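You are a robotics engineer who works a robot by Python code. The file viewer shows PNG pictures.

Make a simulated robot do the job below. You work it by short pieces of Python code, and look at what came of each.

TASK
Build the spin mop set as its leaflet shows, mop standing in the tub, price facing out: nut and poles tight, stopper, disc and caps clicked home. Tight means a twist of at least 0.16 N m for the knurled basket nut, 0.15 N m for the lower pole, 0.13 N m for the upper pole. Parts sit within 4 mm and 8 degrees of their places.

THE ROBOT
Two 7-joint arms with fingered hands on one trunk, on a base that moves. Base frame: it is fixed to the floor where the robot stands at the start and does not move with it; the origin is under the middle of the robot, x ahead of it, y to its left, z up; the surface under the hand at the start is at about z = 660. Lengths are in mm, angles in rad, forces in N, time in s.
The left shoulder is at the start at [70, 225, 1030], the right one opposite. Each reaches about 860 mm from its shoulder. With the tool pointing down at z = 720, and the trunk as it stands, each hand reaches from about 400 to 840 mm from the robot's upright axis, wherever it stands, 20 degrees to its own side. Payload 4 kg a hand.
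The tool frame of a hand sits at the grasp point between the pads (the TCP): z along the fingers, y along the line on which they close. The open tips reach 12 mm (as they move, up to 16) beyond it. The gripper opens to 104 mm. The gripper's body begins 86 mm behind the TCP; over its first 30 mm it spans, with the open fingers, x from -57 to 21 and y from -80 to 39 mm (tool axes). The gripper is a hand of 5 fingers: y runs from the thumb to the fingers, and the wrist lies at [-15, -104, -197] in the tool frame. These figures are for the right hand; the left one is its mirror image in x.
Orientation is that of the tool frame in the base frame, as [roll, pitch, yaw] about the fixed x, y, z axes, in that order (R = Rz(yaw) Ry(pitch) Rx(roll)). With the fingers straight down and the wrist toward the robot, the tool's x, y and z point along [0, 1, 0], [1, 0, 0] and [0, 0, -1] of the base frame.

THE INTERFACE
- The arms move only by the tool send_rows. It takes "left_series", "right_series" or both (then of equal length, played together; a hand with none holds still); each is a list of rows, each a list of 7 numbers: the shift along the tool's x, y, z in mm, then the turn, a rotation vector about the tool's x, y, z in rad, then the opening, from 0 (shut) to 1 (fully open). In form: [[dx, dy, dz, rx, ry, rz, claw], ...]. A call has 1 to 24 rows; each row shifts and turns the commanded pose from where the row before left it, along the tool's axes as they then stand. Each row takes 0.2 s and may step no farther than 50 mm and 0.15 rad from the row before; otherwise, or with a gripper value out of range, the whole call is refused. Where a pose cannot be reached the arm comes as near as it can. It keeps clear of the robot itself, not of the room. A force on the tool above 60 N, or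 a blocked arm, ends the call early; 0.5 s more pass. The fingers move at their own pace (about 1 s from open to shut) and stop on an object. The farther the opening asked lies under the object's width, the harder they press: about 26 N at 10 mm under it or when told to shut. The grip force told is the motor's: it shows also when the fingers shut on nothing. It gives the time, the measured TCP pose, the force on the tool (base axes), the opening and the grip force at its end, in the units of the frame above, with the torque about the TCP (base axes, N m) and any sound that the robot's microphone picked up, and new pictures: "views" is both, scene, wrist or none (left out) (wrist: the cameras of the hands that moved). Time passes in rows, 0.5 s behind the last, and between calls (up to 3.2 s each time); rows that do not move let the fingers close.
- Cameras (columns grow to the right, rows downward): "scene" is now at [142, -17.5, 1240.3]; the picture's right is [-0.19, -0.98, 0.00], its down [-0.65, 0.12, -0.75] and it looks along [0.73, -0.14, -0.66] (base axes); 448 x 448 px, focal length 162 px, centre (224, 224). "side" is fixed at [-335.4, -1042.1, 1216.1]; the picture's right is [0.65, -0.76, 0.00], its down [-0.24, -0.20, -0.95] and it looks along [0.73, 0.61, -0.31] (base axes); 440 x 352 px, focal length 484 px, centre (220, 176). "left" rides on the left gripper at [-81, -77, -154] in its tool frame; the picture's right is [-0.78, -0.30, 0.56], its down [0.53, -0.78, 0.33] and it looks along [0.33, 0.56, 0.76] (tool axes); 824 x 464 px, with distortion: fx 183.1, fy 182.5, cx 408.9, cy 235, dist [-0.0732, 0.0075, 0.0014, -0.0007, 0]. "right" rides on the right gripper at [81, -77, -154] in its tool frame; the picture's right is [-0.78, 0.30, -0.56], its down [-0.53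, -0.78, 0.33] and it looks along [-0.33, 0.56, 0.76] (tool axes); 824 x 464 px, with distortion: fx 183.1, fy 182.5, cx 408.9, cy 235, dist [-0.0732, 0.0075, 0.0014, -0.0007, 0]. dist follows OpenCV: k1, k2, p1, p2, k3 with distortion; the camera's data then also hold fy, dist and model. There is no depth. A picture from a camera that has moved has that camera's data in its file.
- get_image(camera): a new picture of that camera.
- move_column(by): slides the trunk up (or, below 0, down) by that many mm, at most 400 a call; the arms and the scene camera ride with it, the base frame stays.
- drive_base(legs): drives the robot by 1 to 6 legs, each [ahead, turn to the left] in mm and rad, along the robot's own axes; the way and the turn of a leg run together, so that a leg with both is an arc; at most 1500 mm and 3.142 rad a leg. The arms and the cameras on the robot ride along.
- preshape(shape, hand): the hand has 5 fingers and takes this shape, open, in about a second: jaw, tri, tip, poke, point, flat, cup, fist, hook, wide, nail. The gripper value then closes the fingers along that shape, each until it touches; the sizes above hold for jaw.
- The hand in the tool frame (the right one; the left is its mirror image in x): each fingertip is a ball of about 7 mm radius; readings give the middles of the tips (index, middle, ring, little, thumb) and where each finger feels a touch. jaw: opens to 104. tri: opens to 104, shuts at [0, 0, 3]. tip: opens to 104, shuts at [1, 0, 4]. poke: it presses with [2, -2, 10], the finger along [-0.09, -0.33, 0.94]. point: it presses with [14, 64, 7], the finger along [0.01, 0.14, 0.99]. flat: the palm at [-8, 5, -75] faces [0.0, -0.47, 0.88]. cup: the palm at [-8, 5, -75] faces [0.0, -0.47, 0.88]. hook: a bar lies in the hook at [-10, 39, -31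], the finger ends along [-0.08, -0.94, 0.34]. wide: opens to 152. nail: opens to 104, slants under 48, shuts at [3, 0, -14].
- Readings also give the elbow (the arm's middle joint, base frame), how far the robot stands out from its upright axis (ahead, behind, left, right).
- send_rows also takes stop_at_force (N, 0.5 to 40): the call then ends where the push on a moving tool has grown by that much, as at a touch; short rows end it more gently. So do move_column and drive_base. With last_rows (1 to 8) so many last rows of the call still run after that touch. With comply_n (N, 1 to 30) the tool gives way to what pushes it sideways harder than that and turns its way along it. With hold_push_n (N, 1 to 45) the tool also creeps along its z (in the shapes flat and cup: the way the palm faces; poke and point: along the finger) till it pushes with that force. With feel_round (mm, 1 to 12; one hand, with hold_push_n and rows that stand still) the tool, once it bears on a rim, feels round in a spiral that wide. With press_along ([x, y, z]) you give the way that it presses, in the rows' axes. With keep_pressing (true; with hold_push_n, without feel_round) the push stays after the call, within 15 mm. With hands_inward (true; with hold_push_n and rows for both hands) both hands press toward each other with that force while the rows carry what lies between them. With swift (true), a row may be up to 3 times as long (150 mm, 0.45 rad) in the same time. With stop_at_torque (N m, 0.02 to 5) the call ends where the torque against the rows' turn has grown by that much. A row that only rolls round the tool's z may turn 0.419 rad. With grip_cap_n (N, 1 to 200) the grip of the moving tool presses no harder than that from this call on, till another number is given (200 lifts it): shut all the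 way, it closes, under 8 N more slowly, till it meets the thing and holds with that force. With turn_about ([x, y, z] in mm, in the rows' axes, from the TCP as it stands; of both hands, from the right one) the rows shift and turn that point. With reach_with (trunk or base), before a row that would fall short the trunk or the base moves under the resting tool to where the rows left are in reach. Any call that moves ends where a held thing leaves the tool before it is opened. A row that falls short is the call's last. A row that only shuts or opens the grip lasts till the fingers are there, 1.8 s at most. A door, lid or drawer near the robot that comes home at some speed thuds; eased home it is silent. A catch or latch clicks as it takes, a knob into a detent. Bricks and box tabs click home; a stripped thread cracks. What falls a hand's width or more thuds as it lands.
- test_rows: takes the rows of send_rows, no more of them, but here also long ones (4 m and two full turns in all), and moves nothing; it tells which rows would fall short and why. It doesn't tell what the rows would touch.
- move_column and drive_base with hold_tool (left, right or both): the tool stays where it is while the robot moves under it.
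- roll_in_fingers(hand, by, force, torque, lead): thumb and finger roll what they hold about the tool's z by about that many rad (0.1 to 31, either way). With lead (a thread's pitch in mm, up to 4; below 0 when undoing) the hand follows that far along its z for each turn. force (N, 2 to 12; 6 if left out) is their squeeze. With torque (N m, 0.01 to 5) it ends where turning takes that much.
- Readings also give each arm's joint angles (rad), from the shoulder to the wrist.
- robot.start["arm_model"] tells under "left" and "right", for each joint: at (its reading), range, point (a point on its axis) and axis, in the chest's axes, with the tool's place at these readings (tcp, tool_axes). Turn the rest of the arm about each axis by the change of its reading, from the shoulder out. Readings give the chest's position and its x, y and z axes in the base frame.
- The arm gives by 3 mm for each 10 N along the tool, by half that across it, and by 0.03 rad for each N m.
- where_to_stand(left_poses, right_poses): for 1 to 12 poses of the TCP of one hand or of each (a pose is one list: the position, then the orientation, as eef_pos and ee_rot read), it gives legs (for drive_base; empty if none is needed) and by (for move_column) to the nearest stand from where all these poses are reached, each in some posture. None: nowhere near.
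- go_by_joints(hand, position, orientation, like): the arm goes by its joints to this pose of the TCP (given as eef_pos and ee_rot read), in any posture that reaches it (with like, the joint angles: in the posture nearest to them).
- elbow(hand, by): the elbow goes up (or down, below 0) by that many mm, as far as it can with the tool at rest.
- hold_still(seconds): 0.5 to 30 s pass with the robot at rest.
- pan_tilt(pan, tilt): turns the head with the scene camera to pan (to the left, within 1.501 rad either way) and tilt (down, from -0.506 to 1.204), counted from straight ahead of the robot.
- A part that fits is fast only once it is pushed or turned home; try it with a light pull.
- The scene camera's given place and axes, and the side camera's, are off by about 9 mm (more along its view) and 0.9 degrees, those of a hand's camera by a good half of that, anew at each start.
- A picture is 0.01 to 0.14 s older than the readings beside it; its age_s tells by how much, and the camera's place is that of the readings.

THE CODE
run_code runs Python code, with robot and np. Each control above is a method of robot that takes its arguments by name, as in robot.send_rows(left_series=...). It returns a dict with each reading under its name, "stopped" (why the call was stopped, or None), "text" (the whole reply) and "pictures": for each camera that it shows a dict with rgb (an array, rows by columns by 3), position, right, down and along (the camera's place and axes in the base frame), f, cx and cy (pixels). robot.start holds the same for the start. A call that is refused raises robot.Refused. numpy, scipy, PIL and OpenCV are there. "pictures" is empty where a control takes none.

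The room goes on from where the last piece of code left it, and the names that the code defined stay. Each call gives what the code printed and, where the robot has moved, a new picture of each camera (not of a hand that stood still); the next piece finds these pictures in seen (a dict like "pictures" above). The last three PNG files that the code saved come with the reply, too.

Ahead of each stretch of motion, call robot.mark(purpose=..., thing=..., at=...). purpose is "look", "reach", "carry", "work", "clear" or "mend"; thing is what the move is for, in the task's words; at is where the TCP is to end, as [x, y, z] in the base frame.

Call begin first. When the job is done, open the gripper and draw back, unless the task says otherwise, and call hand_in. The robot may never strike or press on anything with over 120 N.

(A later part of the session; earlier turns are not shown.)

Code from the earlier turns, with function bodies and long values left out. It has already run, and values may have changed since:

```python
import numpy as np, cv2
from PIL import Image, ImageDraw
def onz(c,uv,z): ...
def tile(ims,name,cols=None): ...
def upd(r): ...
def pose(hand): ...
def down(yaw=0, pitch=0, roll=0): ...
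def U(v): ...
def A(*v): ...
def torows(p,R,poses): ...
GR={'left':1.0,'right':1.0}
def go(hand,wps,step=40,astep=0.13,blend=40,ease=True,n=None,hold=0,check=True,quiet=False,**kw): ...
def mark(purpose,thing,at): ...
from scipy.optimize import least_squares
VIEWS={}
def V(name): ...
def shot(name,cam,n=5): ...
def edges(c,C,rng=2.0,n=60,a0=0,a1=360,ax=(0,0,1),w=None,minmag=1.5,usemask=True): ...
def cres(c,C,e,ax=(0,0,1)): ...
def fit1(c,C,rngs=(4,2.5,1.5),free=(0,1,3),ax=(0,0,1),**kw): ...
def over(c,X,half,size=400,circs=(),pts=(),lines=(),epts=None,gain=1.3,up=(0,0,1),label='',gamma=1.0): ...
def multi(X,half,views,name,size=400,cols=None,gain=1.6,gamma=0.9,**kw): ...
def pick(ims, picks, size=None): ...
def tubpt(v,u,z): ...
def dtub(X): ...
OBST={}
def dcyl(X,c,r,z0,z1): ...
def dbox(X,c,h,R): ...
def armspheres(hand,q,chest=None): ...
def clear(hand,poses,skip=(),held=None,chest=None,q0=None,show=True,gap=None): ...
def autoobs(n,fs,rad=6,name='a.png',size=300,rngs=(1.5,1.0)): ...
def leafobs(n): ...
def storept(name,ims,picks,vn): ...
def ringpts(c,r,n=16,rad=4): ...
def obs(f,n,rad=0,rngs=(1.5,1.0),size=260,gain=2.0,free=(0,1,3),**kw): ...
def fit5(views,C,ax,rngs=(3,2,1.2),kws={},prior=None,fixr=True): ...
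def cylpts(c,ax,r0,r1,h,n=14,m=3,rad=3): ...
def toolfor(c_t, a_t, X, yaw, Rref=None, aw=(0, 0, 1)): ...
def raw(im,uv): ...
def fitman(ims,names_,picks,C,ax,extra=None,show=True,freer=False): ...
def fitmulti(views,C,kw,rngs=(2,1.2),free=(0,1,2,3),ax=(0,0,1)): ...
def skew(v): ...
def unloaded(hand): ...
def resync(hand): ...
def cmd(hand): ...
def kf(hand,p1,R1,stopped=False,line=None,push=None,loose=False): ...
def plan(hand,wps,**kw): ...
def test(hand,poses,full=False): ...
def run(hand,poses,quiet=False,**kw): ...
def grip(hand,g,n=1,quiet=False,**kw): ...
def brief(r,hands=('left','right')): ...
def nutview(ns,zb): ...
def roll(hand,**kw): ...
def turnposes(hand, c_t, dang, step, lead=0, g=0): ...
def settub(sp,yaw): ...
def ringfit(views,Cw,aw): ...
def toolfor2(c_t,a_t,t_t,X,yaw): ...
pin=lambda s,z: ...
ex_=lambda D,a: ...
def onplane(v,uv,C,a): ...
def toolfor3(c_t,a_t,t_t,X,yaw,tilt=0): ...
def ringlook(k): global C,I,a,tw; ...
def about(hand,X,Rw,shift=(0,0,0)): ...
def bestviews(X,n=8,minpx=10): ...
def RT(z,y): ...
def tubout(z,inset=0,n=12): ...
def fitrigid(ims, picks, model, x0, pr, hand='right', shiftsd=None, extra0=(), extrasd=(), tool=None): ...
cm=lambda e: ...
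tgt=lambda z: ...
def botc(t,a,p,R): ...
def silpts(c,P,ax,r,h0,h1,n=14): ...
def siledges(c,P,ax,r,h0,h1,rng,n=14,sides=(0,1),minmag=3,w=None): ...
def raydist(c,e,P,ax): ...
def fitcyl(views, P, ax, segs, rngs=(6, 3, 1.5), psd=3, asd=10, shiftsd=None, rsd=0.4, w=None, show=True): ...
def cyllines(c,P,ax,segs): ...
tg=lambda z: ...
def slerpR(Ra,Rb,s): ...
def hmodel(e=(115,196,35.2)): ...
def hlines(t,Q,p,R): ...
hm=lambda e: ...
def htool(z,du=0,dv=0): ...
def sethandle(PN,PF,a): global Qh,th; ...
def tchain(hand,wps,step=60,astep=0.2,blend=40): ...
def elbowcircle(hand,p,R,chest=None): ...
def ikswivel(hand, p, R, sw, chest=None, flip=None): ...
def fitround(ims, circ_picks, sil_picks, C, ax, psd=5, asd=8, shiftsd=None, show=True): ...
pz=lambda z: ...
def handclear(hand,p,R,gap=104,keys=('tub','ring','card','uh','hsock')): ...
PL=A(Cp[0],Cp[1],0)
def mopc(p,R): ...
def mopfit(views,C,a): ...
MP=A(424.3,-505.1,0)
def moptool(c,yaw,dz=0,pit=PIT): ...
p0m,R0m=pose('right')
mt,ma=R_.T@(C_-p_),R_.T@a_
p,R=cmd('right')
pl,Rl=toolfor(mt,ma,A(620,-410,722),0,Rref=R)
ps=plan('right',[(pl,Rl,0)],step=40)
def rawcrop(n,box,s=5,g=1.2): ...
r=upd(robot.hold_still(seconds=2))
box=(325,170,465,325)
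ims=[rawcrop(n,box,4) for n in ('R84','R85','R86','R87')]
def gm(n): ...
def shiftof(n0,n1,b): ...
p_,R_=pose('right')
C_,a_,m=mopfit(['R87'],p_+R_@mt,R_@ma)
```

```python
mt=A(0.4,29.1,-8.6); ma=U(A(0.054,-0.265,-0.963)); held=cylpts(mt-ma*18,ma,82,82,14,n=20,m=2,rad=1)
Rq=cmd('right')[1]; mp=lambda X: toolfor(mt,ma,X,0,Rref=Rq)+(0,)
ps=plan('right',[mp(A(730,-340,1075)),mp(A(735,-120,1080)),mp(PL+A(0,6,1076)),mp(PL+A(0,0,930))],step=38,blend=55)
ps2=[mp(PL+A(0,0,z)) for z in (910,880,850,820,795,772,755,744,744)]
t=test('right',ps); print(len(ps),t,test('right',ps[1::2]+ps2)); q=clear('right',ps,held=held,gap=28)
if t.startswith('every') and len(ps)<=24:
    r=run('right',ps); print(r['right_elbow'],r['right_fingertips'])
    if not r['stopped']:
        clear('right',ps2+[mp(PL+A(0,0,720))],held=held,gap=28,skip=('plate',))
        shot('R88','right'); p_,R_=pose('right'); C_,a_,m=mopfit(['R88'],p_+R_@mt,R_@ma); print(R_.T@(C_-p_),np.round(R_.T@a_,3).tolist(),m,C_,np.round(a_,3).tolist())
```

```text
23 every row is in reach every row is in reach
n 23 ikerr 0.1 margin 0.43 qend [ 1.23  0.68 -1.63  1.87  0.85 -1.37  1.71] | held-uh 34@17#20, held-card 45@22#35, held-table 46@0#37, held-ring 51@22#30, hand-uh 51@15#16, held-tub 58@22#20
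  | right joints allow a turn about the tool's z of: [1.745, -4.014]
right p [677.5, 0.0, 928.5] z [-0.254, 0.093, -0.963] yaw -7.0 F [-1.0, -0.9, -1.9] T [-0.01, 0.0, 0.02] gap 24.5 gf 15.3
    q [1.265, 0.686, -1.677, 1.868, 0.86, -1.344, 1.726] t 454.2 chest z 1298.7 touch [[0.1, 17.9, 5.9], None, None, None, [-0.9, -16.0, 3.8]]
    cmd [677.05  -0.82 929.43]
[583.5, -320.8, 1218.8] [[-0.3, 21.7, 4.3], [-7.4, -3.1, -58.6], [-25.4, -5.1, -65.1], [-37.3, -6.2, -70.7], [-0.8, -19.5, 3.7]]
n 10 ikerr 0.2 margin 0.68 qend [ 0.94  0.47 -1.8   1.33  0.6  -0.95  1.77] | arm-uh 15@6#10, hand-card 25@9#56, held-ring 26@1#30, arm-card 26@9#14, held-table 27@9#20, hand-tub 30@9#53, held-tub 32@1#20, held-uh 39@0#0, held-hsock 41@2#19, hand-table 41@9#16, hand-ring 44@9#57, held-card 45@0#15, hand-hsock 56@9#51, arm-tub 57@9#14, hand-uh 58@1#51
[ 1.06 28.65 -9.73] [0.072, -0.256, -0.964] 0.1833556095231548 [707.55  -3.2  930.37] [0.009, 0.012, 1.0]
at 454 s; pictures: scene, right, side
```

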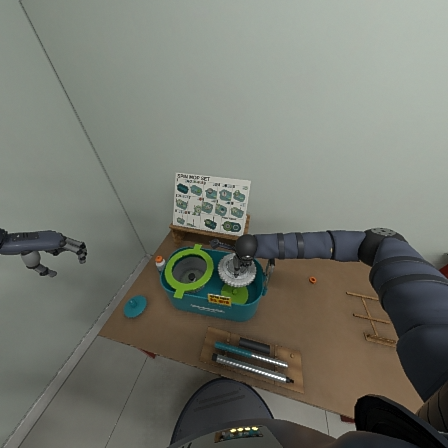

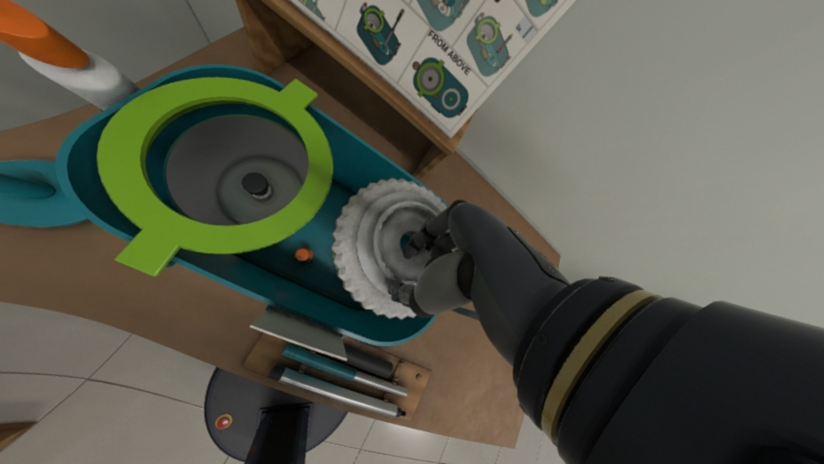

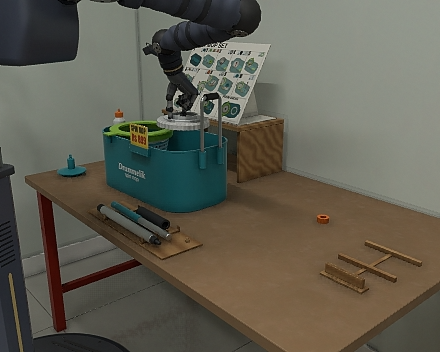

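```python
mt,ma=R_.T@(C_-p_),R_.T@a_; mt=(mt+A(0.6,28.9,-9.2))/2
ps2=[mp(PL+A(0,0,z)) for z in (915,890,862,835,810,785,765,752,745,745)]
r=run('right',ps2); print(r['right_elbow'],r['right_fingertips'])
clear('right',[cmd('right')+(0,),mp(PL+A(0,0,720))],held=held,gap=28,skip=('plate',))
shot('R89','right'); shot('S89','scene'); shot('D89','side'); shot('L89','left')
p_,R_=pose('right'); C_,a_,m=mopfit(['R89'],p_+R_@mt,R_@ma); print(R_.T@(C_-p_),np.round(R_.T@a_,3).tolist(),m,C_,np.round(a_,3).tolist())
tile([over(V(n),C_,90,600,gain=1.6,circs=mopc(p_,R_)+[(PL[0],PL[1],701,12),(PL[0],PL[1],682,70.5)]) for n in ('R89','S89')]+[over(V('L89'),A(660,-80,950),130,600)],'a.png',3)
```

```text
| right joints allow a turn about the tool's z of: [1.571, -1.047]
right p [677.3, 0.2, 744.0] z [-0.249, 0.107, -0.962] yaw -6.7 F [0.0, -0.5, -0.2] T [0.01, 0.07, -0.02] gap 24.5 gf 14.9
    q [0.969, 0.518, -1.785, 1.433, 0.593, -0.988, 1.782] t 456.4 chest z 1299.3 touch [[-0.5, 18.0, 4.7], None, None, None, [-0.4, -15.8, 4.0]]
    cmd [676.96  -1.03 743.38]
[558.4, -277.5, 1126.6] [[-0.3, 21.7, 4.3], [-7.4, -3.1, -58.6], [-25.4, -5.1, -65.1], [-37.3, -6.2, -70.7], [-0.8, -19.5, 3.7]]
n 2 ikerr 0.0 margin 0.77 qend [ 0.93  0.48 -1.8   1.34  0.57 -0.93  1.78] | arm-uh 15@0#10, held-table 24@1#39, hand-card 25@1#56, arm-card 26@1#14, hand-tub 28@1#53, held-tub 32@1#0, hand-table 40@1#16, hand-ring 46@1#57, hand-hsock 53@1#51, arm-tub 55@1#14, hand-uh 55@1#51
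[ 1.94 29.03 -8.1 ] [0.064, -0.258, -0.964] 0.19772249871692277 [707.42  -2.01 744.37] [0.001, -0.011, 1.0]
at 456 s; pictures: scene, right, side, a.png
```

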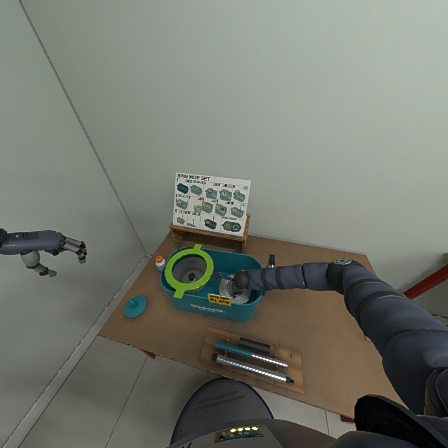

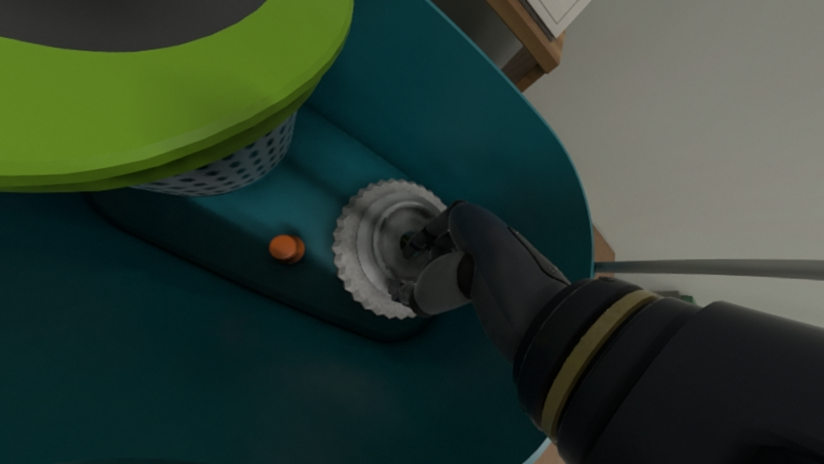

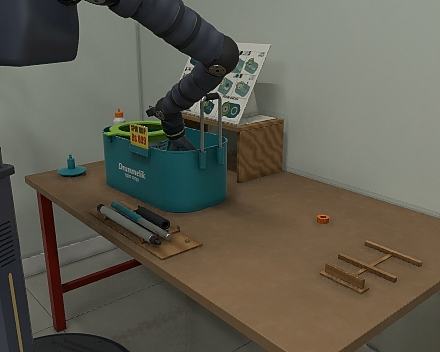

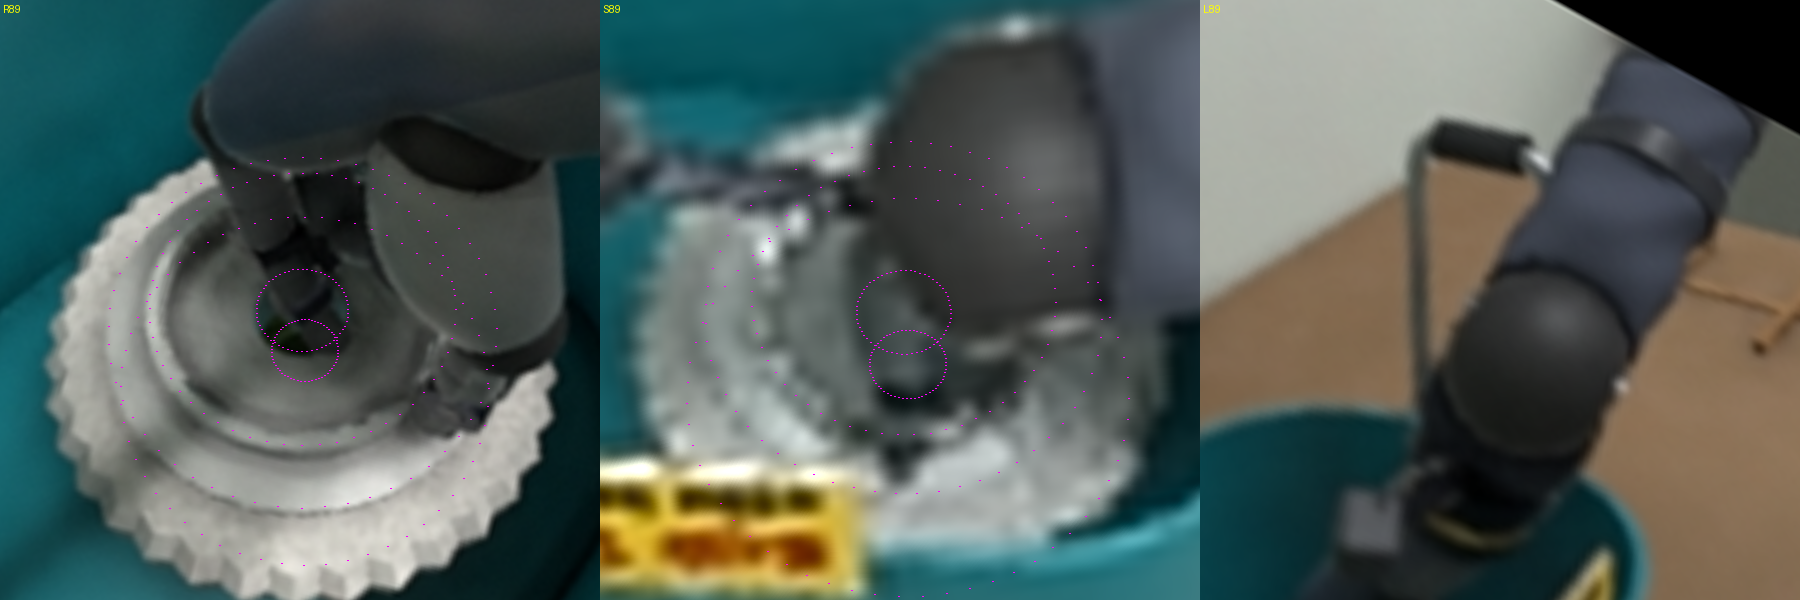

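```python
s0=tubpt(-60,0,700)
I=multi(s0,30,['R74','R88','R89','R58','R70'],'a.png',size=400,cols=5,gain=2.0)
```

```text
at 456 s; pictures: a.png
```

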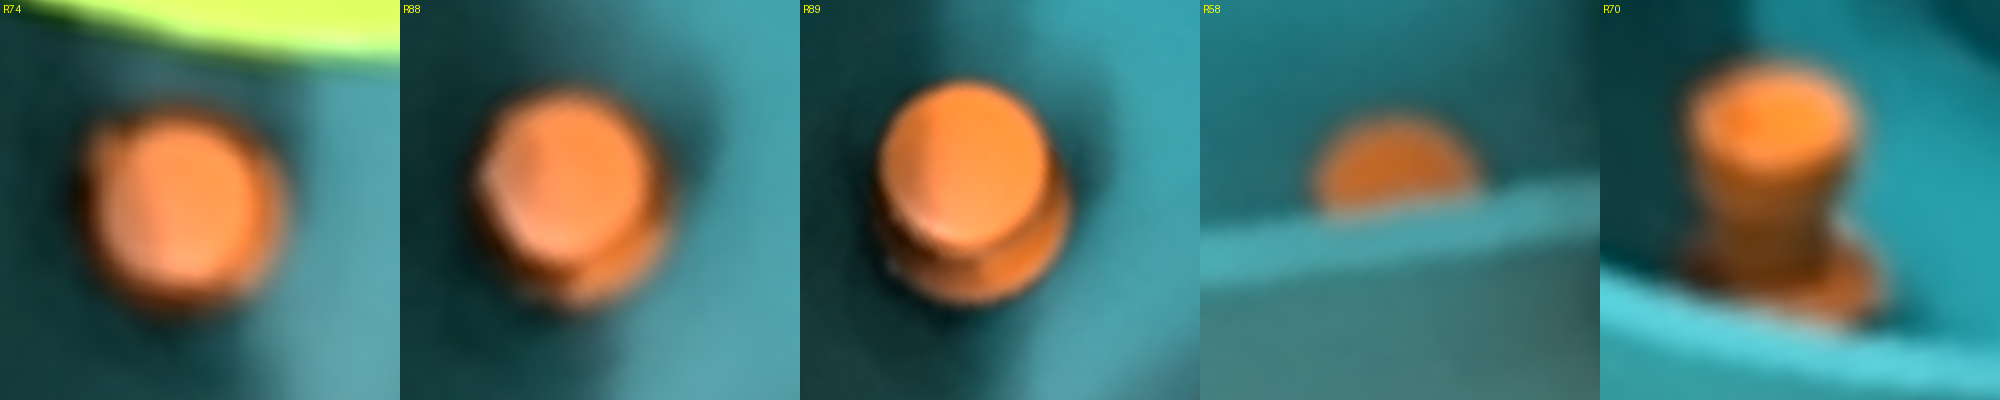

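```python
pk={0:(177,205),1:(165,178),2:(164,163),3:(196,190),4:(173,117)}
sX=pick(I,pk); print(sX)
for i in pk: print(i,onz(I[i].v,pk[i],sX[0][2])-sX[0])
c74,e,rms=fit1(V('R74'),np.r_[PL[:2],682,70.5],rngs=(2,1.2),w=(-1,-1,0)); print(c74)
```

```text
(array([656.83, 113.04, 714.53]), [11.270929339653762, 5.210034839126178, 9.97178401778748, 1.7330707787467658, 3.61782560971361])
0 [ 0.72 -1.48  0.  ]
1 [-0.56  0.51  0.  ]
2 [-0.38  1.38  0.  ]
3 [-0.23 -0.12  0.  ]
4 [ 0.39 -0.55  0.  ]
[707.1   -4.79 682.    70.49]
at 456 s; pictures: none, as the robot has not moved
```

```python
p,R=cmd('right'); d=A(-1.0,-0.7,0)
ps=[(p+d-A(0,0,z),R,0) for z in (4,7.5,10,12,14,16,18,20,22,24,26,28)]
r=run('right',ps,stop_at_force=2.2); print(r['right_fingertips'],p[2]-cmd('right')[0][2])
shot('R90','right')
p_,R_=pose('right'); C_,a_,m=mopfit(['R90'],p_+R_@mt,R_@ma); print(R_.T@(C_-p_),np.round(R_.T@a_,3).tolist(),m,C_,np.round(a_,3).tolist())
tile([over(V('R90'),C_,90,600,gain=1.8,circs=mopc(p_,R_)),over(V('R90'),C_-A(0,0,15),25,600,gain=3.5)],'a.png',2)
```

```text
| right joints allow a turn about the tool's z of: [1.571, -1.92]
  | stopped in row 12 (right hand): the force on the tool changed by as much as was asked; the commanded pose now lies on the row's line, as far along as the tool got
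right p [676.6, -1.2, 720.1] z [-0.247, 0.105, -0.963] yaw -6.8 F [-0.4, 0.1, 0.0] T [-0.03, 0.0, 0.0] gap 24.0 gf 14.7
    q [0.925, 0.487, -1.78, 1.356, 0.569, -0.944, 1.778] t 459.2 chest z 1299.2 touch [[0.1, 16.8, 4.1], None, None, None, [-0.8, -16.4, 3.8]]
    cmd [676.3  -1.5 720.1]
[[0.0, 19.9, 3.9], [-7.4, -3.1, -58.6], [-25.4, -5.1, -65.1], [-37.3, -6.2, -70.7], [-0.2, -19.0, 2.7]] 23.275994997707585
[ 1.5  29.31 -7.78] [0.06, -0.25, -0.966] 0.18811990115078633 [706.84  -3.87 720.12] [0.007, -0.014, 1.0]
at 459 s; pictures: scene, right, side, a.png
```

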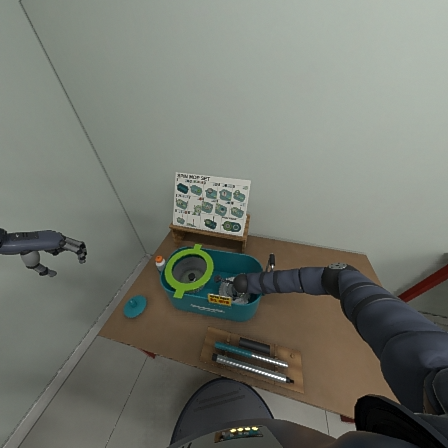

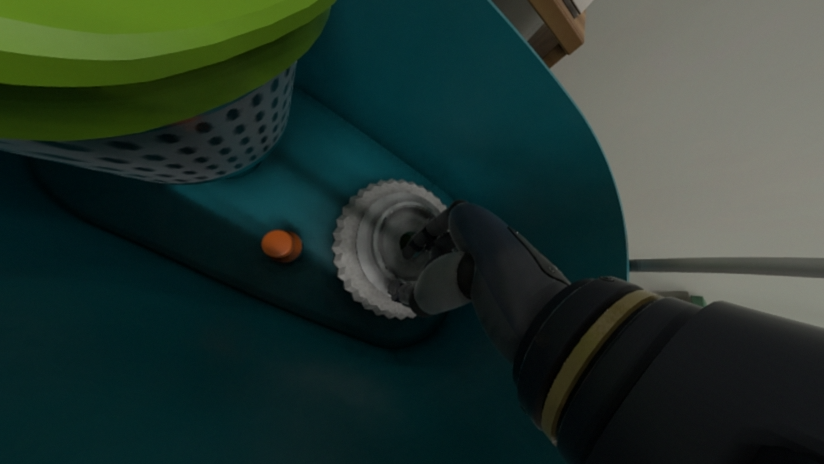

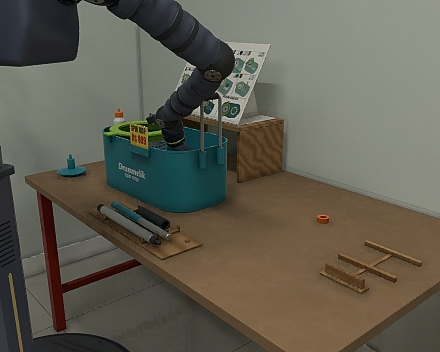

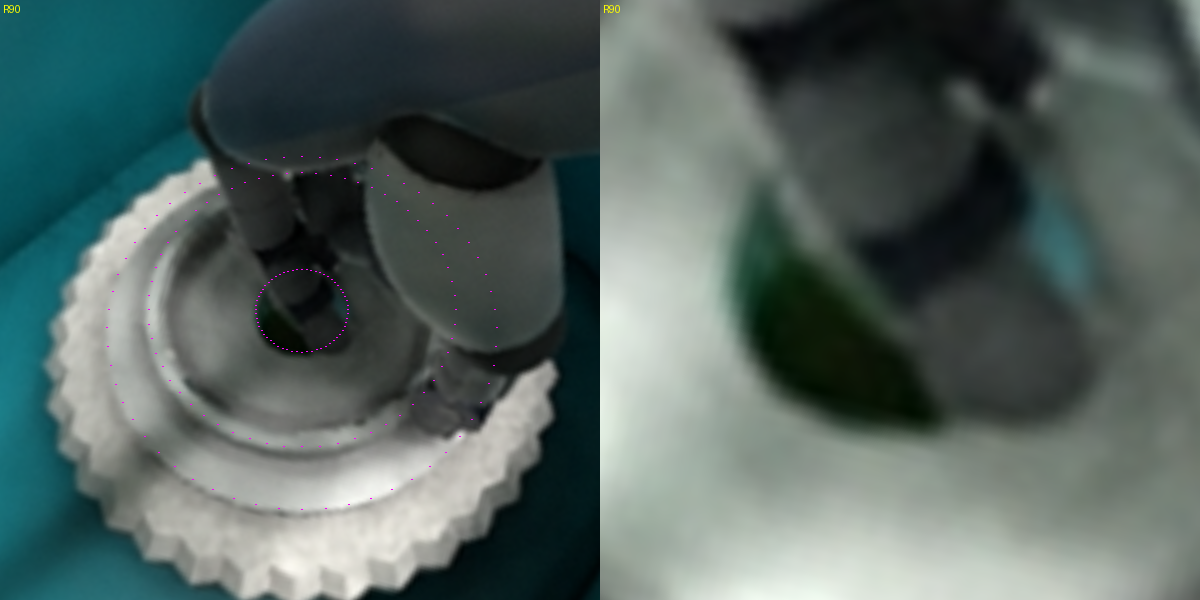

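```python
p,R=cmd('right')
mark('clear','mop head',p+A(0,0,40))
r=run('right',[(p+A(0,0,0.5),R,0.22),(p+A(0,0,1.5),R,0.29),(p+A(0,0,3),R,0.33),(p+A(0,0,8),R,0.34),(p+A(0,0,20),R,0.34),(p+A(0,0,36),R,0.36),(p+A(0,0,50),R,0.38)])
shot('R91','right')
C_,a_,m=mopfit(['R91'],A(706.5,-3,713),A(0,0,1)); print(C_,np.round(a_,3).tolist(),m)
Cd,E=fitmulti(['R77','R63','R57','L77','L89'],A(608.8,485.7,674,52),dict(n=60),rngs=(2.5,1.5))
dc=lambda c,z0=0:[(c[0],c[1],674+z0,52),(c[0],c[1],683+z0,13),(c[0],c[1],718+z0,13),(c[0],c[1],740+z0,5.5)]
tile([over(V('R91'),C_,90,600,gain=1.8,circs=[tuple(C_)+(45.6,),(C_[0],C_[1],701,12)])]+multi(A(608.8,485.7,705),60,['R57','D89'],None,size=600,gain=1.6,circs=dc(Cd)),'a.png',3)
```

```text
| right joints allow a turn about the tool's z of: [1.92, -1.047]
right p [674.9, -1.7, 771.1] z [-0.244, 0.108, -0.964] yaw -6.8 F [-0.7, 0.5, 0.5] T [0.01, 0.0, -0.02] gap 38.3 gf 0.1
    q [0.986, 0.564, -1.744, 1.531, 0.602, -1.058, 1.766] t 461.1 chest z 1299.2
    cmd [675.83  -1.57 770.6 ]
[704.03  -3.76 715.17] [0.005, -0.0, 1.0] 0.16020932917070235
[608.99 485.41 672.83  51.96] {'R77': (60, 0.19), 'R63': (60, 0.09), 'R57': (46, 0.5), 'L77': (60, 0.59), 'L89': (60, 0.21)}
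at 461 s; pictures: scene, right, side, a.png
```

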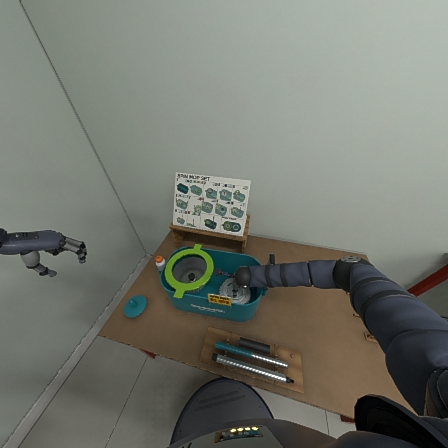

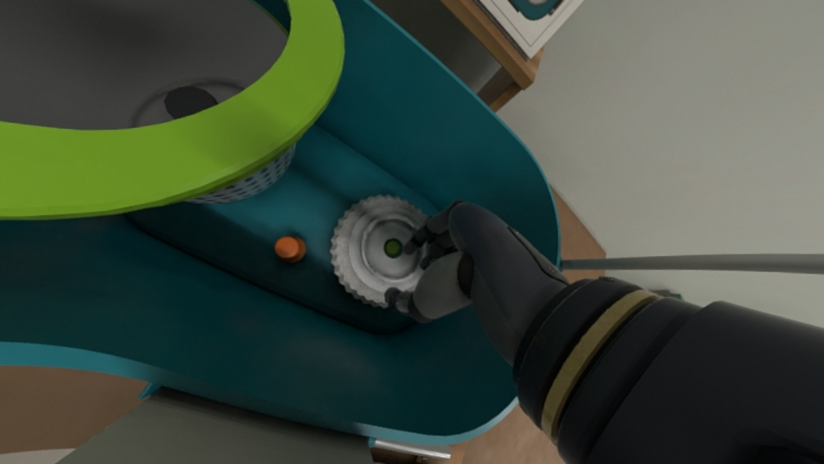

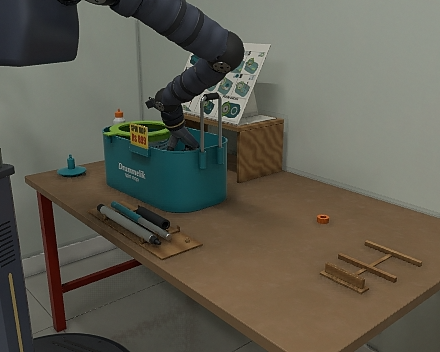

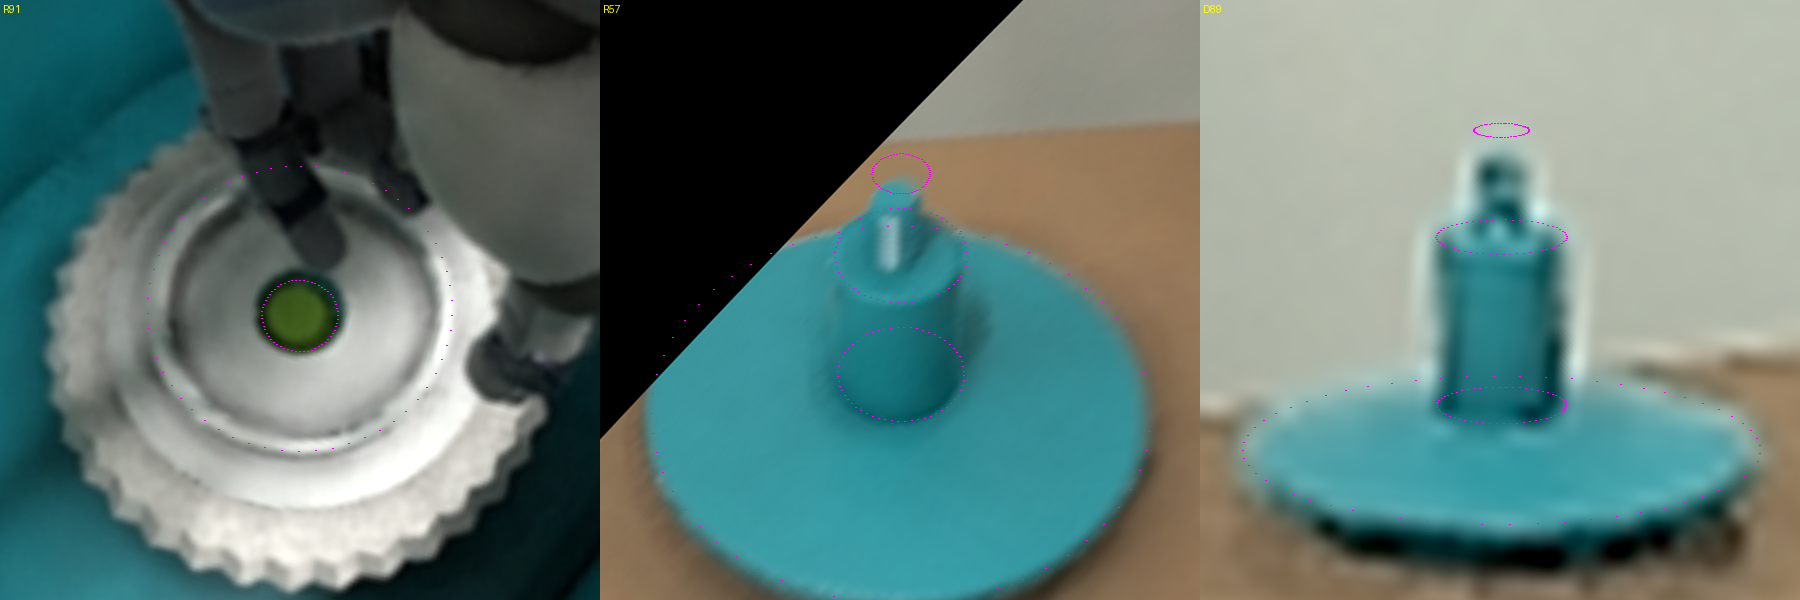

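```python
src=r'''
def run2(psL,psR,quiet=False,**kw):
    n=max(len(psL),len(psR)); P={'left':psL+[psL[-1]]*(n-len(psL)),'right':psR+[psR[-1]]*(n-len(psR))}
    nch=int(np.ceil(n/24)); sz=int(np.ceil(n/nch)); r=None
    for i in range(0,n,sz):
        rows={h:torows(*cmd(h),P[h][i:i+sz]) for h in P}
        r=upd(robot.send_rows(left_series=rows['left'],right_series=rows['right'],**kw))
        for h in P:
            ps=P[h][i:i+sz]; GR[h]=rows[h][-1][6]; kf(h,ps[-1][0],ps[-1][1],bool(r['stopped']),[x[0] for x in ps])
        if r['stopped']: break
    if not quiet or r['stopped']: brief(r); print('    cmd',cmd('left')[0],cmd('right')[0])
    return r
def test2(psL,psR):
    n=max(len(psL),len(psR)); P={'left':psL+[psL[-1]]*(n-len(psL)),'right':psR+[psR[-1]]*(n-len(psR))}
    k=int(np.ceil(n/24)); idx=sorted(set(list(range(k-1,n,k))[:23]+[n-1]))
    return robot.test_rows(**{h+'_series':torows(*cmd(h),[P[h][i] for i in idx]) for h in P})['text'].split('\n')[0][:260]
'''
open('lib10.py','w').write(src); exec(src)
DC=A(609.0,485.4,0); MH=A(705.5,-4,0)
OBST['plate']=lambda X: dcyl(X,MH,82,660,715)
p,R=cmd('right')
psR=plan('right',[(p+A(4,0,200),R,0.45),(A(700,-30,1070),down(0,-6),0.5),(A(715,-250,1085),down(5),0.5)],step=42,blend=60)
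Rd=down(-10); pd=DC-Rd@A(0,1,0)
psL=plan('left',[(pd+A(-12,0,850),Rd,0.48),(pd+A(0,0,765),Rd,0.45)],n=len(psR),blend=80)
print(len(psR),test2(psL,psR)); clear('right',psR,gap=40); clear('left',psL+[(pd+A(0,0,711),Rd,0.45)])
for yw in (-40,-30,-20,-10): print(yw,handclear('left',MH+A(0,0,754),down(yw),gap=30))
```

```text
14 every row is in reach
n 14 ikerr 0.0 margin 0.32 qend [ 1.49  1.52 -1.55  2.17  1.02 -1.11  0.96] | arm-uh 23@0#10, hand-tub 46@0#36, hand-card 50@0#52, hand-uh 53@9#16, hand-plate 55@0#16, hand-hsock 60@0#30
n 15 ikerr 0.0 margin 0.59 qend [ 0.49  0.69 -0.86  0.94  1.42 -0.47 -0.66] | hand-disc 10@14#0, hand-table 40@14#0
-40 {'tub': (44, 57), 'ring': (39, 51), 'card': (7, 57), 'uh': (83, 3), 'hsock': (80, 3)}
-30 {'tub': (43, 53), 'ring': (43, 51), 'card': (19, 56), 'uh': (82, 57), 'hsock': (86, 3)}
-20 {'tub': (39, 53), 'ring': (48, 51), 'card': (14, 56), 'uh': (62, 57), 'hsock': (89, 57)}
-10 {'tub': (36, 53), 'ring': (52, 49), 'card': (9, 54), 'uh': (42, 57), 'hsock': (74, 57)}
at 461 s; pictures: scene, side
```

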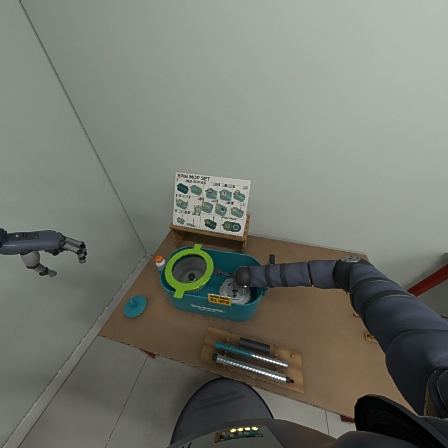

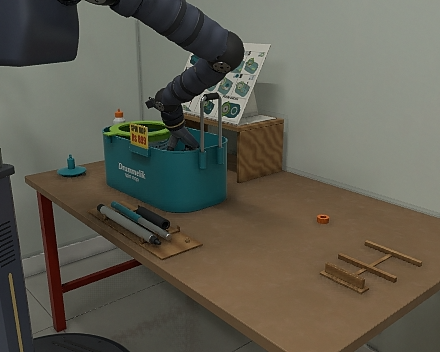

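```python
for sw in (20,50,80,110):
    q=ikswivel('left',MH+A(0,0,754),down(-28),sw,flip=False); print(sw,end=' ')
    if q is not None: clear('left',[(MH+A(0,0,754),down(-28),0.3)],q0=q,skip=('plate','table'))
    else: print(None)
psR=plan('right',[(p+A(4,0,200),R,0.45),(A(715,-25,1065),down(0,-6),0.5),(A(790,-215,1070),down(8),0.5)],step=42,blend=60)
Rd=down(-15); pd=DC-Rd@A(0,1,0)
psL=plan('left',[(pd+A(-12,0,850),Rd,0.48),(pd+A(0,0,765),Rd,0.45)],n=len(psR),blend=80)
t=test2(psL,psR); print(len(psR),t); clear('right',psR,gap=40)
if t.startswith('every'):
    mark('reach','teal disc',pd+A(0,0,711))
    r=run2(psL,psR)
    shot('L92','left'); shot('R92','right'); shot('S92','scene'); shot('D92','side')
    c92,e,rms=fit1(V('L92'),np.r_[DC[:2],672.8,52],rngs=(2.5,1.5)); print(c92,rms)
    C_,a_,m=mopfit(['R92','S92'],MH+A(0,0,714),A(0,0,1)); print(C_,np.round(a_,3).tolist(),m)
    tile([over(V('L92'),DC+A(0,0,705),65,600,gain=1.6,circs=dc(DC))]+[over(V(n),C_,90,600,gain=1.6,circs=[tuple(C_)+(45.6,),(C_[0],C_[1],701,12)]) for n in ('R92','S92')],'a.png',3)
```

```text
20 n 1 ikerr 0.0 margin 0.21 qend [ 0.53 -0.19 -0.86  0.88  0.25 -0.73  0.06] | arm-card 16@0#12, hand-card 18@0#56, hand-tub 42@0#53, hand-ring 44@0#51
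50 n 1 ikerr 0.0 margin 0.31 qend [ 0.72 -0.09 -1.32  0.88  0.47 -0.65  0.39] | hand-card 18@0#56, arm-card 18@0#14, hand-tub 42@0#53, hand-ring 44@0#51
80 n 1 ikerr 0.0 margin 0.31 qend [ 0.94 -0.09 -1.78  0.88  0.65 -0.53  0.74] | hand-card 18@0#56, arm-card 18@0#14, hand-tub 42@0#53, hand-ring 44@0#51
110 n 1 ikerr 0.0 margin 0.22 qend [ 1.13 -0.18 -2.23  0.88  0.77 -0.38  1.13] | hand-card 18@0#56, arm-card 18@0#14, hand-tub 42@0#53, hand-ring 44@0#51
13 every row is in reach
n 13 ikerr 0.0 margin 0.50 qend [ 1.47  1.28 -1.56  1.9   1.03 -1.05  0.89] | arm-uh 24@0#10, hand-tub 46@0#36, hand-uh 48@9#32, hand-card 50@0#52, hand-plate 56@0#16, hand-hsock 60@0#30
  | left joints allow a turn about the tool's z of: [0.873, 0.0]
  | right joints allow a turn about the tool's z of: [2.443, -3.316]
left p [608.3, 486.0, 765.3] z [-0.003, -0.0, -1.0] yaw -14.9 F [0.5, 0.8, 2.1] T [0.01, 0.0, 0.05] gap 47.0 gf 0.0
    q [0.489, 0.796, -0.813, 1.136, 1.365, -0.597, -0.593] t 464.2 chest z 1298.3
right p [790.4, -216.5, 1071.0] z [-0.002, 0.003, -1.0] yaw 8.1 F [-0.4, -0.4, -0.4] T [0.03, -0.01, -0.02] gap 50.4 gf 0.1
    q [1.484, 1.286, -1.562, 1.895, 1.045, -1.051, 0.878] t 464.2 chest z 1298.3
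    cmd [607.9  485.82 765.06] [ 790.11 -215.25 1070.05]
[608.2  485.38 672.8   52.35] 0.15435069035321547
[704.03  -2.79 717.04] [-0.019, 0.008, 1.0] 0.1316369434275297
at 464 s; pictures: scene, right, left, side, a.png
```

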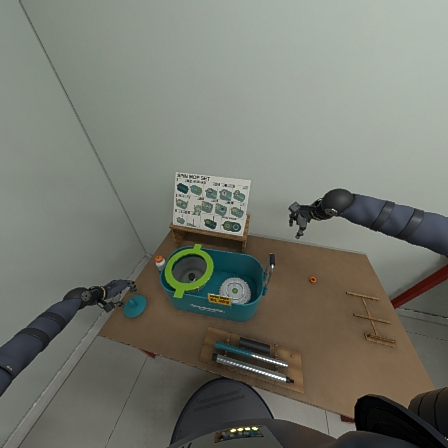

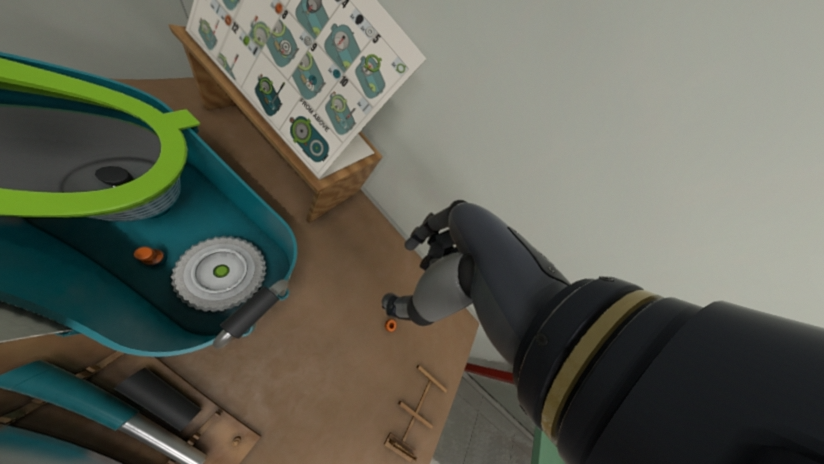

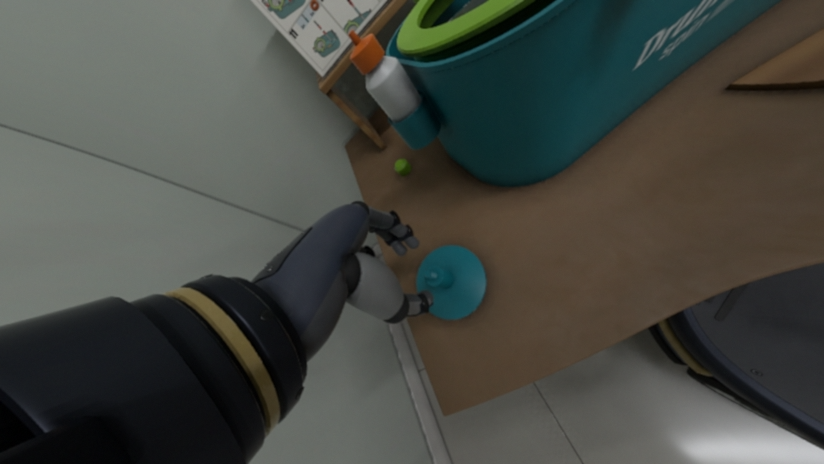

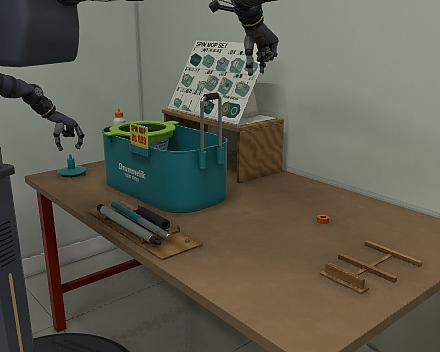

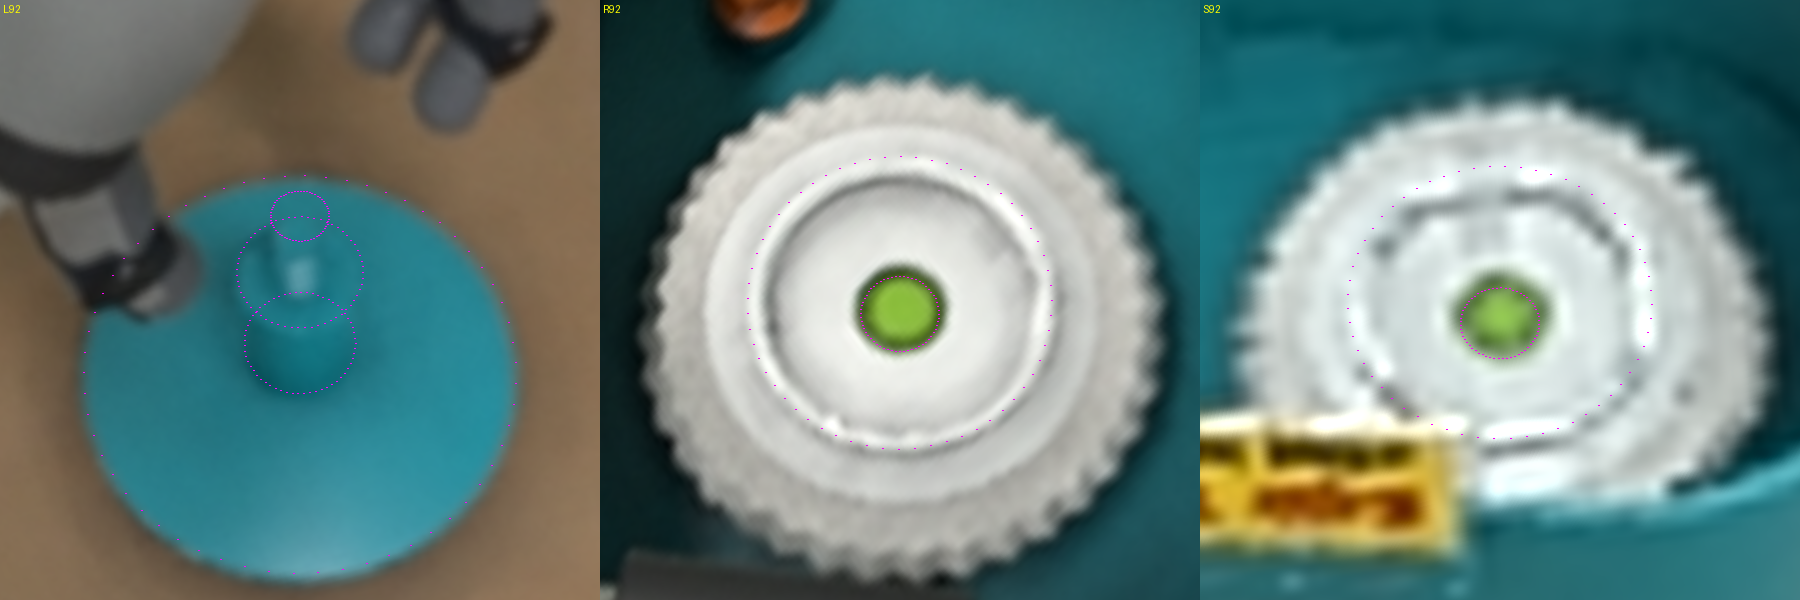

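```python
X=A(608.6,485.4,0)-Rd@A(0,0.8,0)
r=go('left',[(X+A(0,0,710),Rd,0.38)],step=20)
r=grip('left',0.0,grip_cap_n=22); print(r['left_fingertips'])
p0d,R0d=pose('left'); p,R=cmd('left')
mark('carry','teal disc',MH+A(0,0,754))
r=run('left',[(p+A(0,0,z),R,0) for z in (8,28,60,85)]); print(r['left_fingertips'])
shot('L93','left'); shot('D93','side'); shot('S93','scene')
dt=R0d.T@(A(608.6,485.4,672.8)-p0d); da=R0d.T@A(0,0,1)
def discfit(views,C,a,rngs=(3,2,1.2),extra=True):
    ax=U(a); e1=U(np.cross(ax,[0.3,1,0.1])); e2=np.cross(ax,e1); x=np.r_[C,0,0]; cs={n:V(n) for n in views}; x0=x.copy()
    un=lambda x:(x[:3],U(ax+e1*x[3]/100+e2*x[4]/100))
    for rg in rngs:
        C_,a_=un(x); E={n:edges(cs[n],np.r_[C_,52.2],rg,ax=a_,n=72) for n in views}
        def f(x):
            C_,a_=un(x); return np.concatenate([cres(cs[n],np.r_[C_,52.2],e,a_) for n,e in E.items() if len(e)]+[(x-x0)*0.02])
        x=least_squares(f,x,loss='cauchy',f_scale=0.3).x
    C_,a_=un(x); return C_,a_,float(np.median(np.abs(f(x))))
p,R=pose('left'); C_,a_,m=discfit(['L93'],p+R@dt,R@da); print(dt,R.T@(C_-p),np.round(R.T@a_,3).tolist(),m)
dcc=lambda C,a:[tuple(C)+(52.2,a),tuple(C+a*10)+(13,a),tuple(C+a*44.3)+(13,a),tuple(C+a*61)+(5,a),tuple(C-a*12.5)+(39,a)]
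tile([over(V(n),C_+A(0,0,20),70,600,gain=1.6,circs=dcc(C_,a_)) for n in ('L93','D93','S93')],'a.png',3)
```

```text
| left joints allow a turn about the tool's z of: [0.524, 0.0]
left p [607.9, 485.1, 711.4] z [-0.002, 0.002, -1.0] yaw -14.9 F [0.0, -0.8, 0.4] T [0.0, 0.02, 0.01] gap 40.4 gf 0.0
    q [0.485, 0.66, -0.775, 0.895, 1.482, -0.553, -0.855] t 465.4 chest z 1298.3
    cmd [607.81 485.36 710.74]
  | left joints allow a turn about the tool's z of: [0.524, 0.0]
left p [608.0, 485.0, 711.8] z [-0.002, 0.002, -1.0] yaw -14.9 F [-0.3, 0.0, 0.3] T [0.0, -0.04, 0.0] gap 19.3 gf 15.8
    q [0.483, 0.661, -0.777, 0.897, 1.48, -0.552, -0.852] t 467.1 chest z 1298.3 mean force [0.19, -0.04, 0.26] touch [[-6.8, 13.4, 4.2], [6.0, 11.9, 4.4], None, None, [-1.3, -12.5, 2.8]]
    cmd [607.86 485.25 711.11]
[[-9.0, 17.1, 3.7], [9.5, 15.6, 4.2], [25.5, -6.7, -60.5], [34.7, -7.8, -66.1], [-0.5, -17.3, 3.8]]
  | left joints allow a turn about the tool's z of: [1.047, -2.967]
left p [609.3, 485.9, 799.0] z [-0.002, 0.004, -1.0] yaw -14.9 F [0.7, 0.7, -1.2] T [-0.04, -0.01, 0.02] gap 17.4 gf 22.0
    q [0.511, 0.867, -0.84, 1.251, 1.323, -0.625, -0.473] t 468.4 chest z 1298.9 touch [[-8.3, 12.0, 4.8], [5.9, 12.3, 3.7], None, None, [-1.0, -12.1, 3.3]]
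    cmd [608.01 485.32 796.42]
[[-9.4, 16.2, 4.5], [8.4, 15.9, 4.2], [25.7, -5.9, -65.4], [36.0, -6.1, -70.7], [-0.5, -15.9, 3.3]]
[ 0.5   0.58 39.  ] [-1.03  0.77 39.48] [-0.06, -0.003, -0.998] 0.08634315229996767
at 468 s; pictures: scene, left, side, a.png
```

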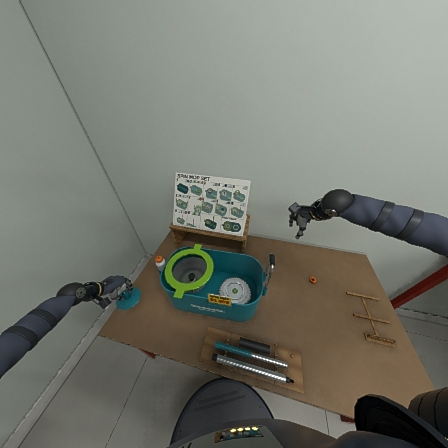

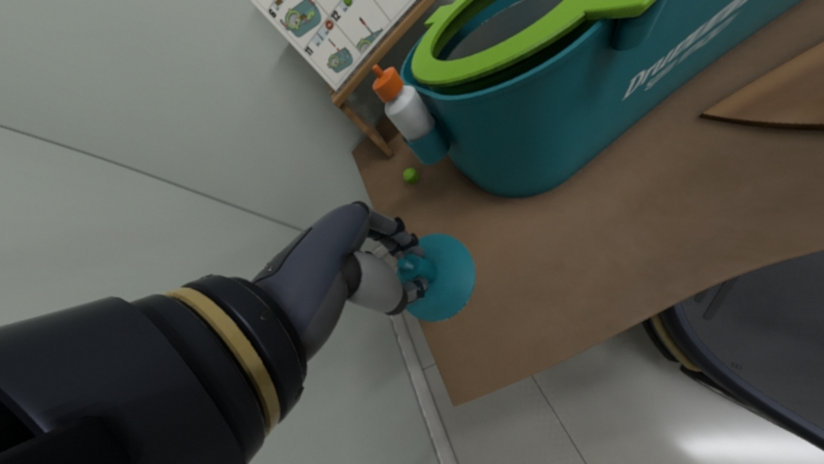

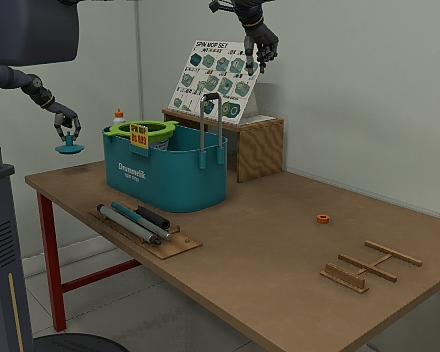

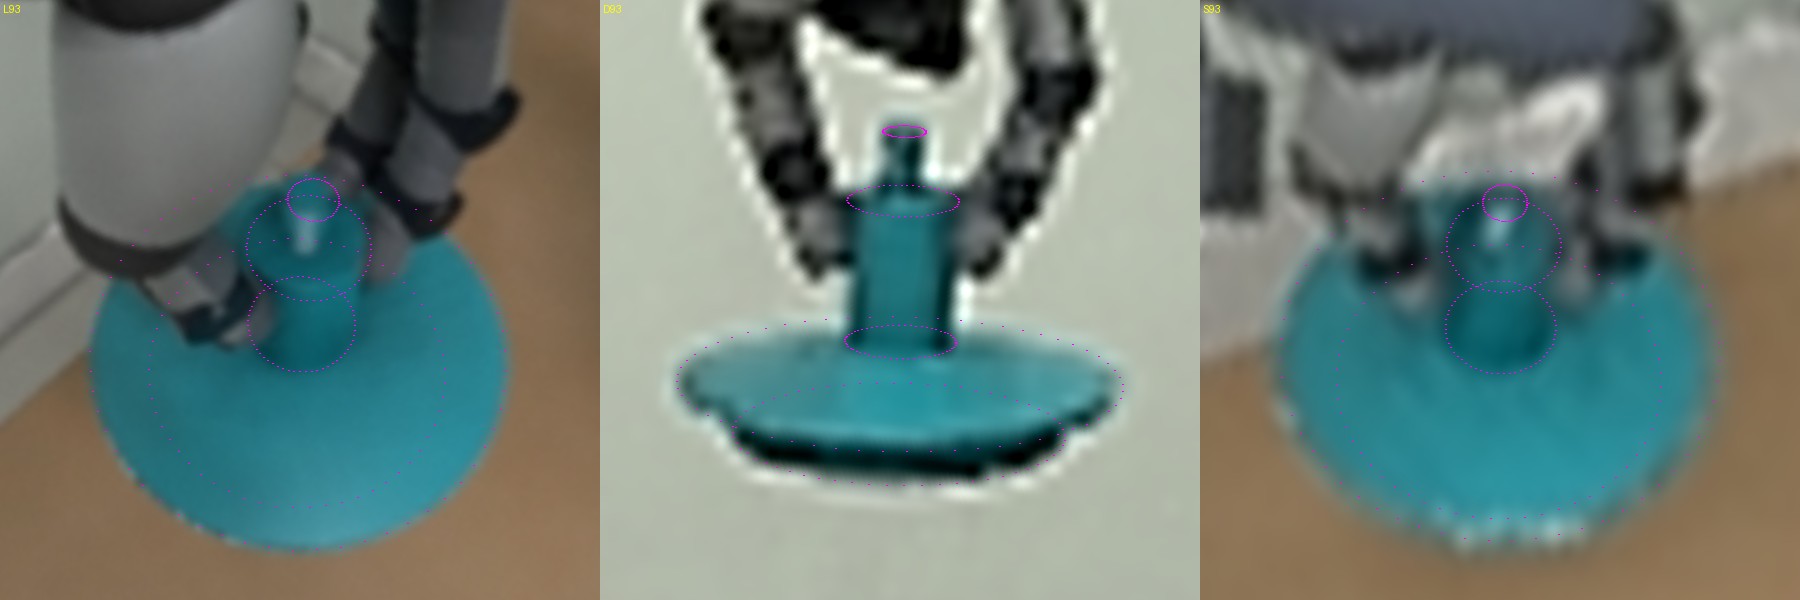

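```python
dt=A(-0.3,0.7,39.3); da=U(A(-0.02,0,-1)); MH=A(704.8,-3.6,0)
held=cylpts(dt,da,52,40,13,n=16,m=2,rad=1)
dp=lambda X,yw=-28: toolfor(dt,da,X,yw)+(0,)
ps=plan('left',[dp(A(625,440,950),-17),dp(A(695,120,960),-25),dp(MH+A(0,4,945)),dp(MH+A(0,0,800)),dp(MH+A(0,0,739))],step=44,blend=70)
t=test('left',ps+[dp(MH+A(0,0,712))]); print(len(ps),t); clear('left',ps,held=held,gap=26,skip=('disc',))
if t.startswith('every'):
    r=run('left',ps+[ps[-1]]); print(r['left_elbow'])
    shot('L94','left'); shot('R94','right'); shot('S94','scene')
    p,R=pose('left'); C_,a_,m=discfit(['L94'],p+R@dt,R@da); print(R.T@(C_-p),np.round(R.T@a_,3).tolist(),m,C_)
    Id=[over(V(n),C_+A(0,0,10),85,700,gain=g,circs=dcc(p+R@dt,R@da)[:4]+[(MH[0],MH[1],704.5,60)]) for n,g in (('L94',2.2),('R94',1.6))]; tile(Id,'a.png',2)
```

```text
20 every row is in reach
n 20 ikerr 0.0 margin 0.35 qend [ 0.73 -0.05 -1.28  1.    0.48 -0.73  0.38] | held-plate 10@19#16, hand-card 32@19#54, arm-card 39@19#14, hand-plate 52@19#16, hand-ring 52@19#50, held-ring 54@16#9, hand-tub 55@19#52
  | left joints allow a turn about the tool's z of: [0.873, -0.524]
left p [704.1, -0.9, 781.2] z [-0.007, -0.018, -1.0] yaw -27.9 F [-0.4, -0.3, -1.2] T [0.02, 0.03, 0.02] gap 16.6 gf 22.1
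    q [0.744, -0.035, -1.314, 1.011, 0.494, -0.726, 0.414] t 472.8 chest z 1298.9 touch [[-7.0, 13.0, 3.9], [5.1, 11.3, 5.5], None, None, [-0.8, -12.2, 3.4]]
    cmd [704.67  -2.17 779.  ]
[398.6, 264.2, 1059.0]
[-3.11 -0.73 38.57] [-0.099, 0.011, -0.995] 0.12399320329179903 [701.74  -4.   742.69]
at 473 s; pictures: scene, left, side, a.png
```

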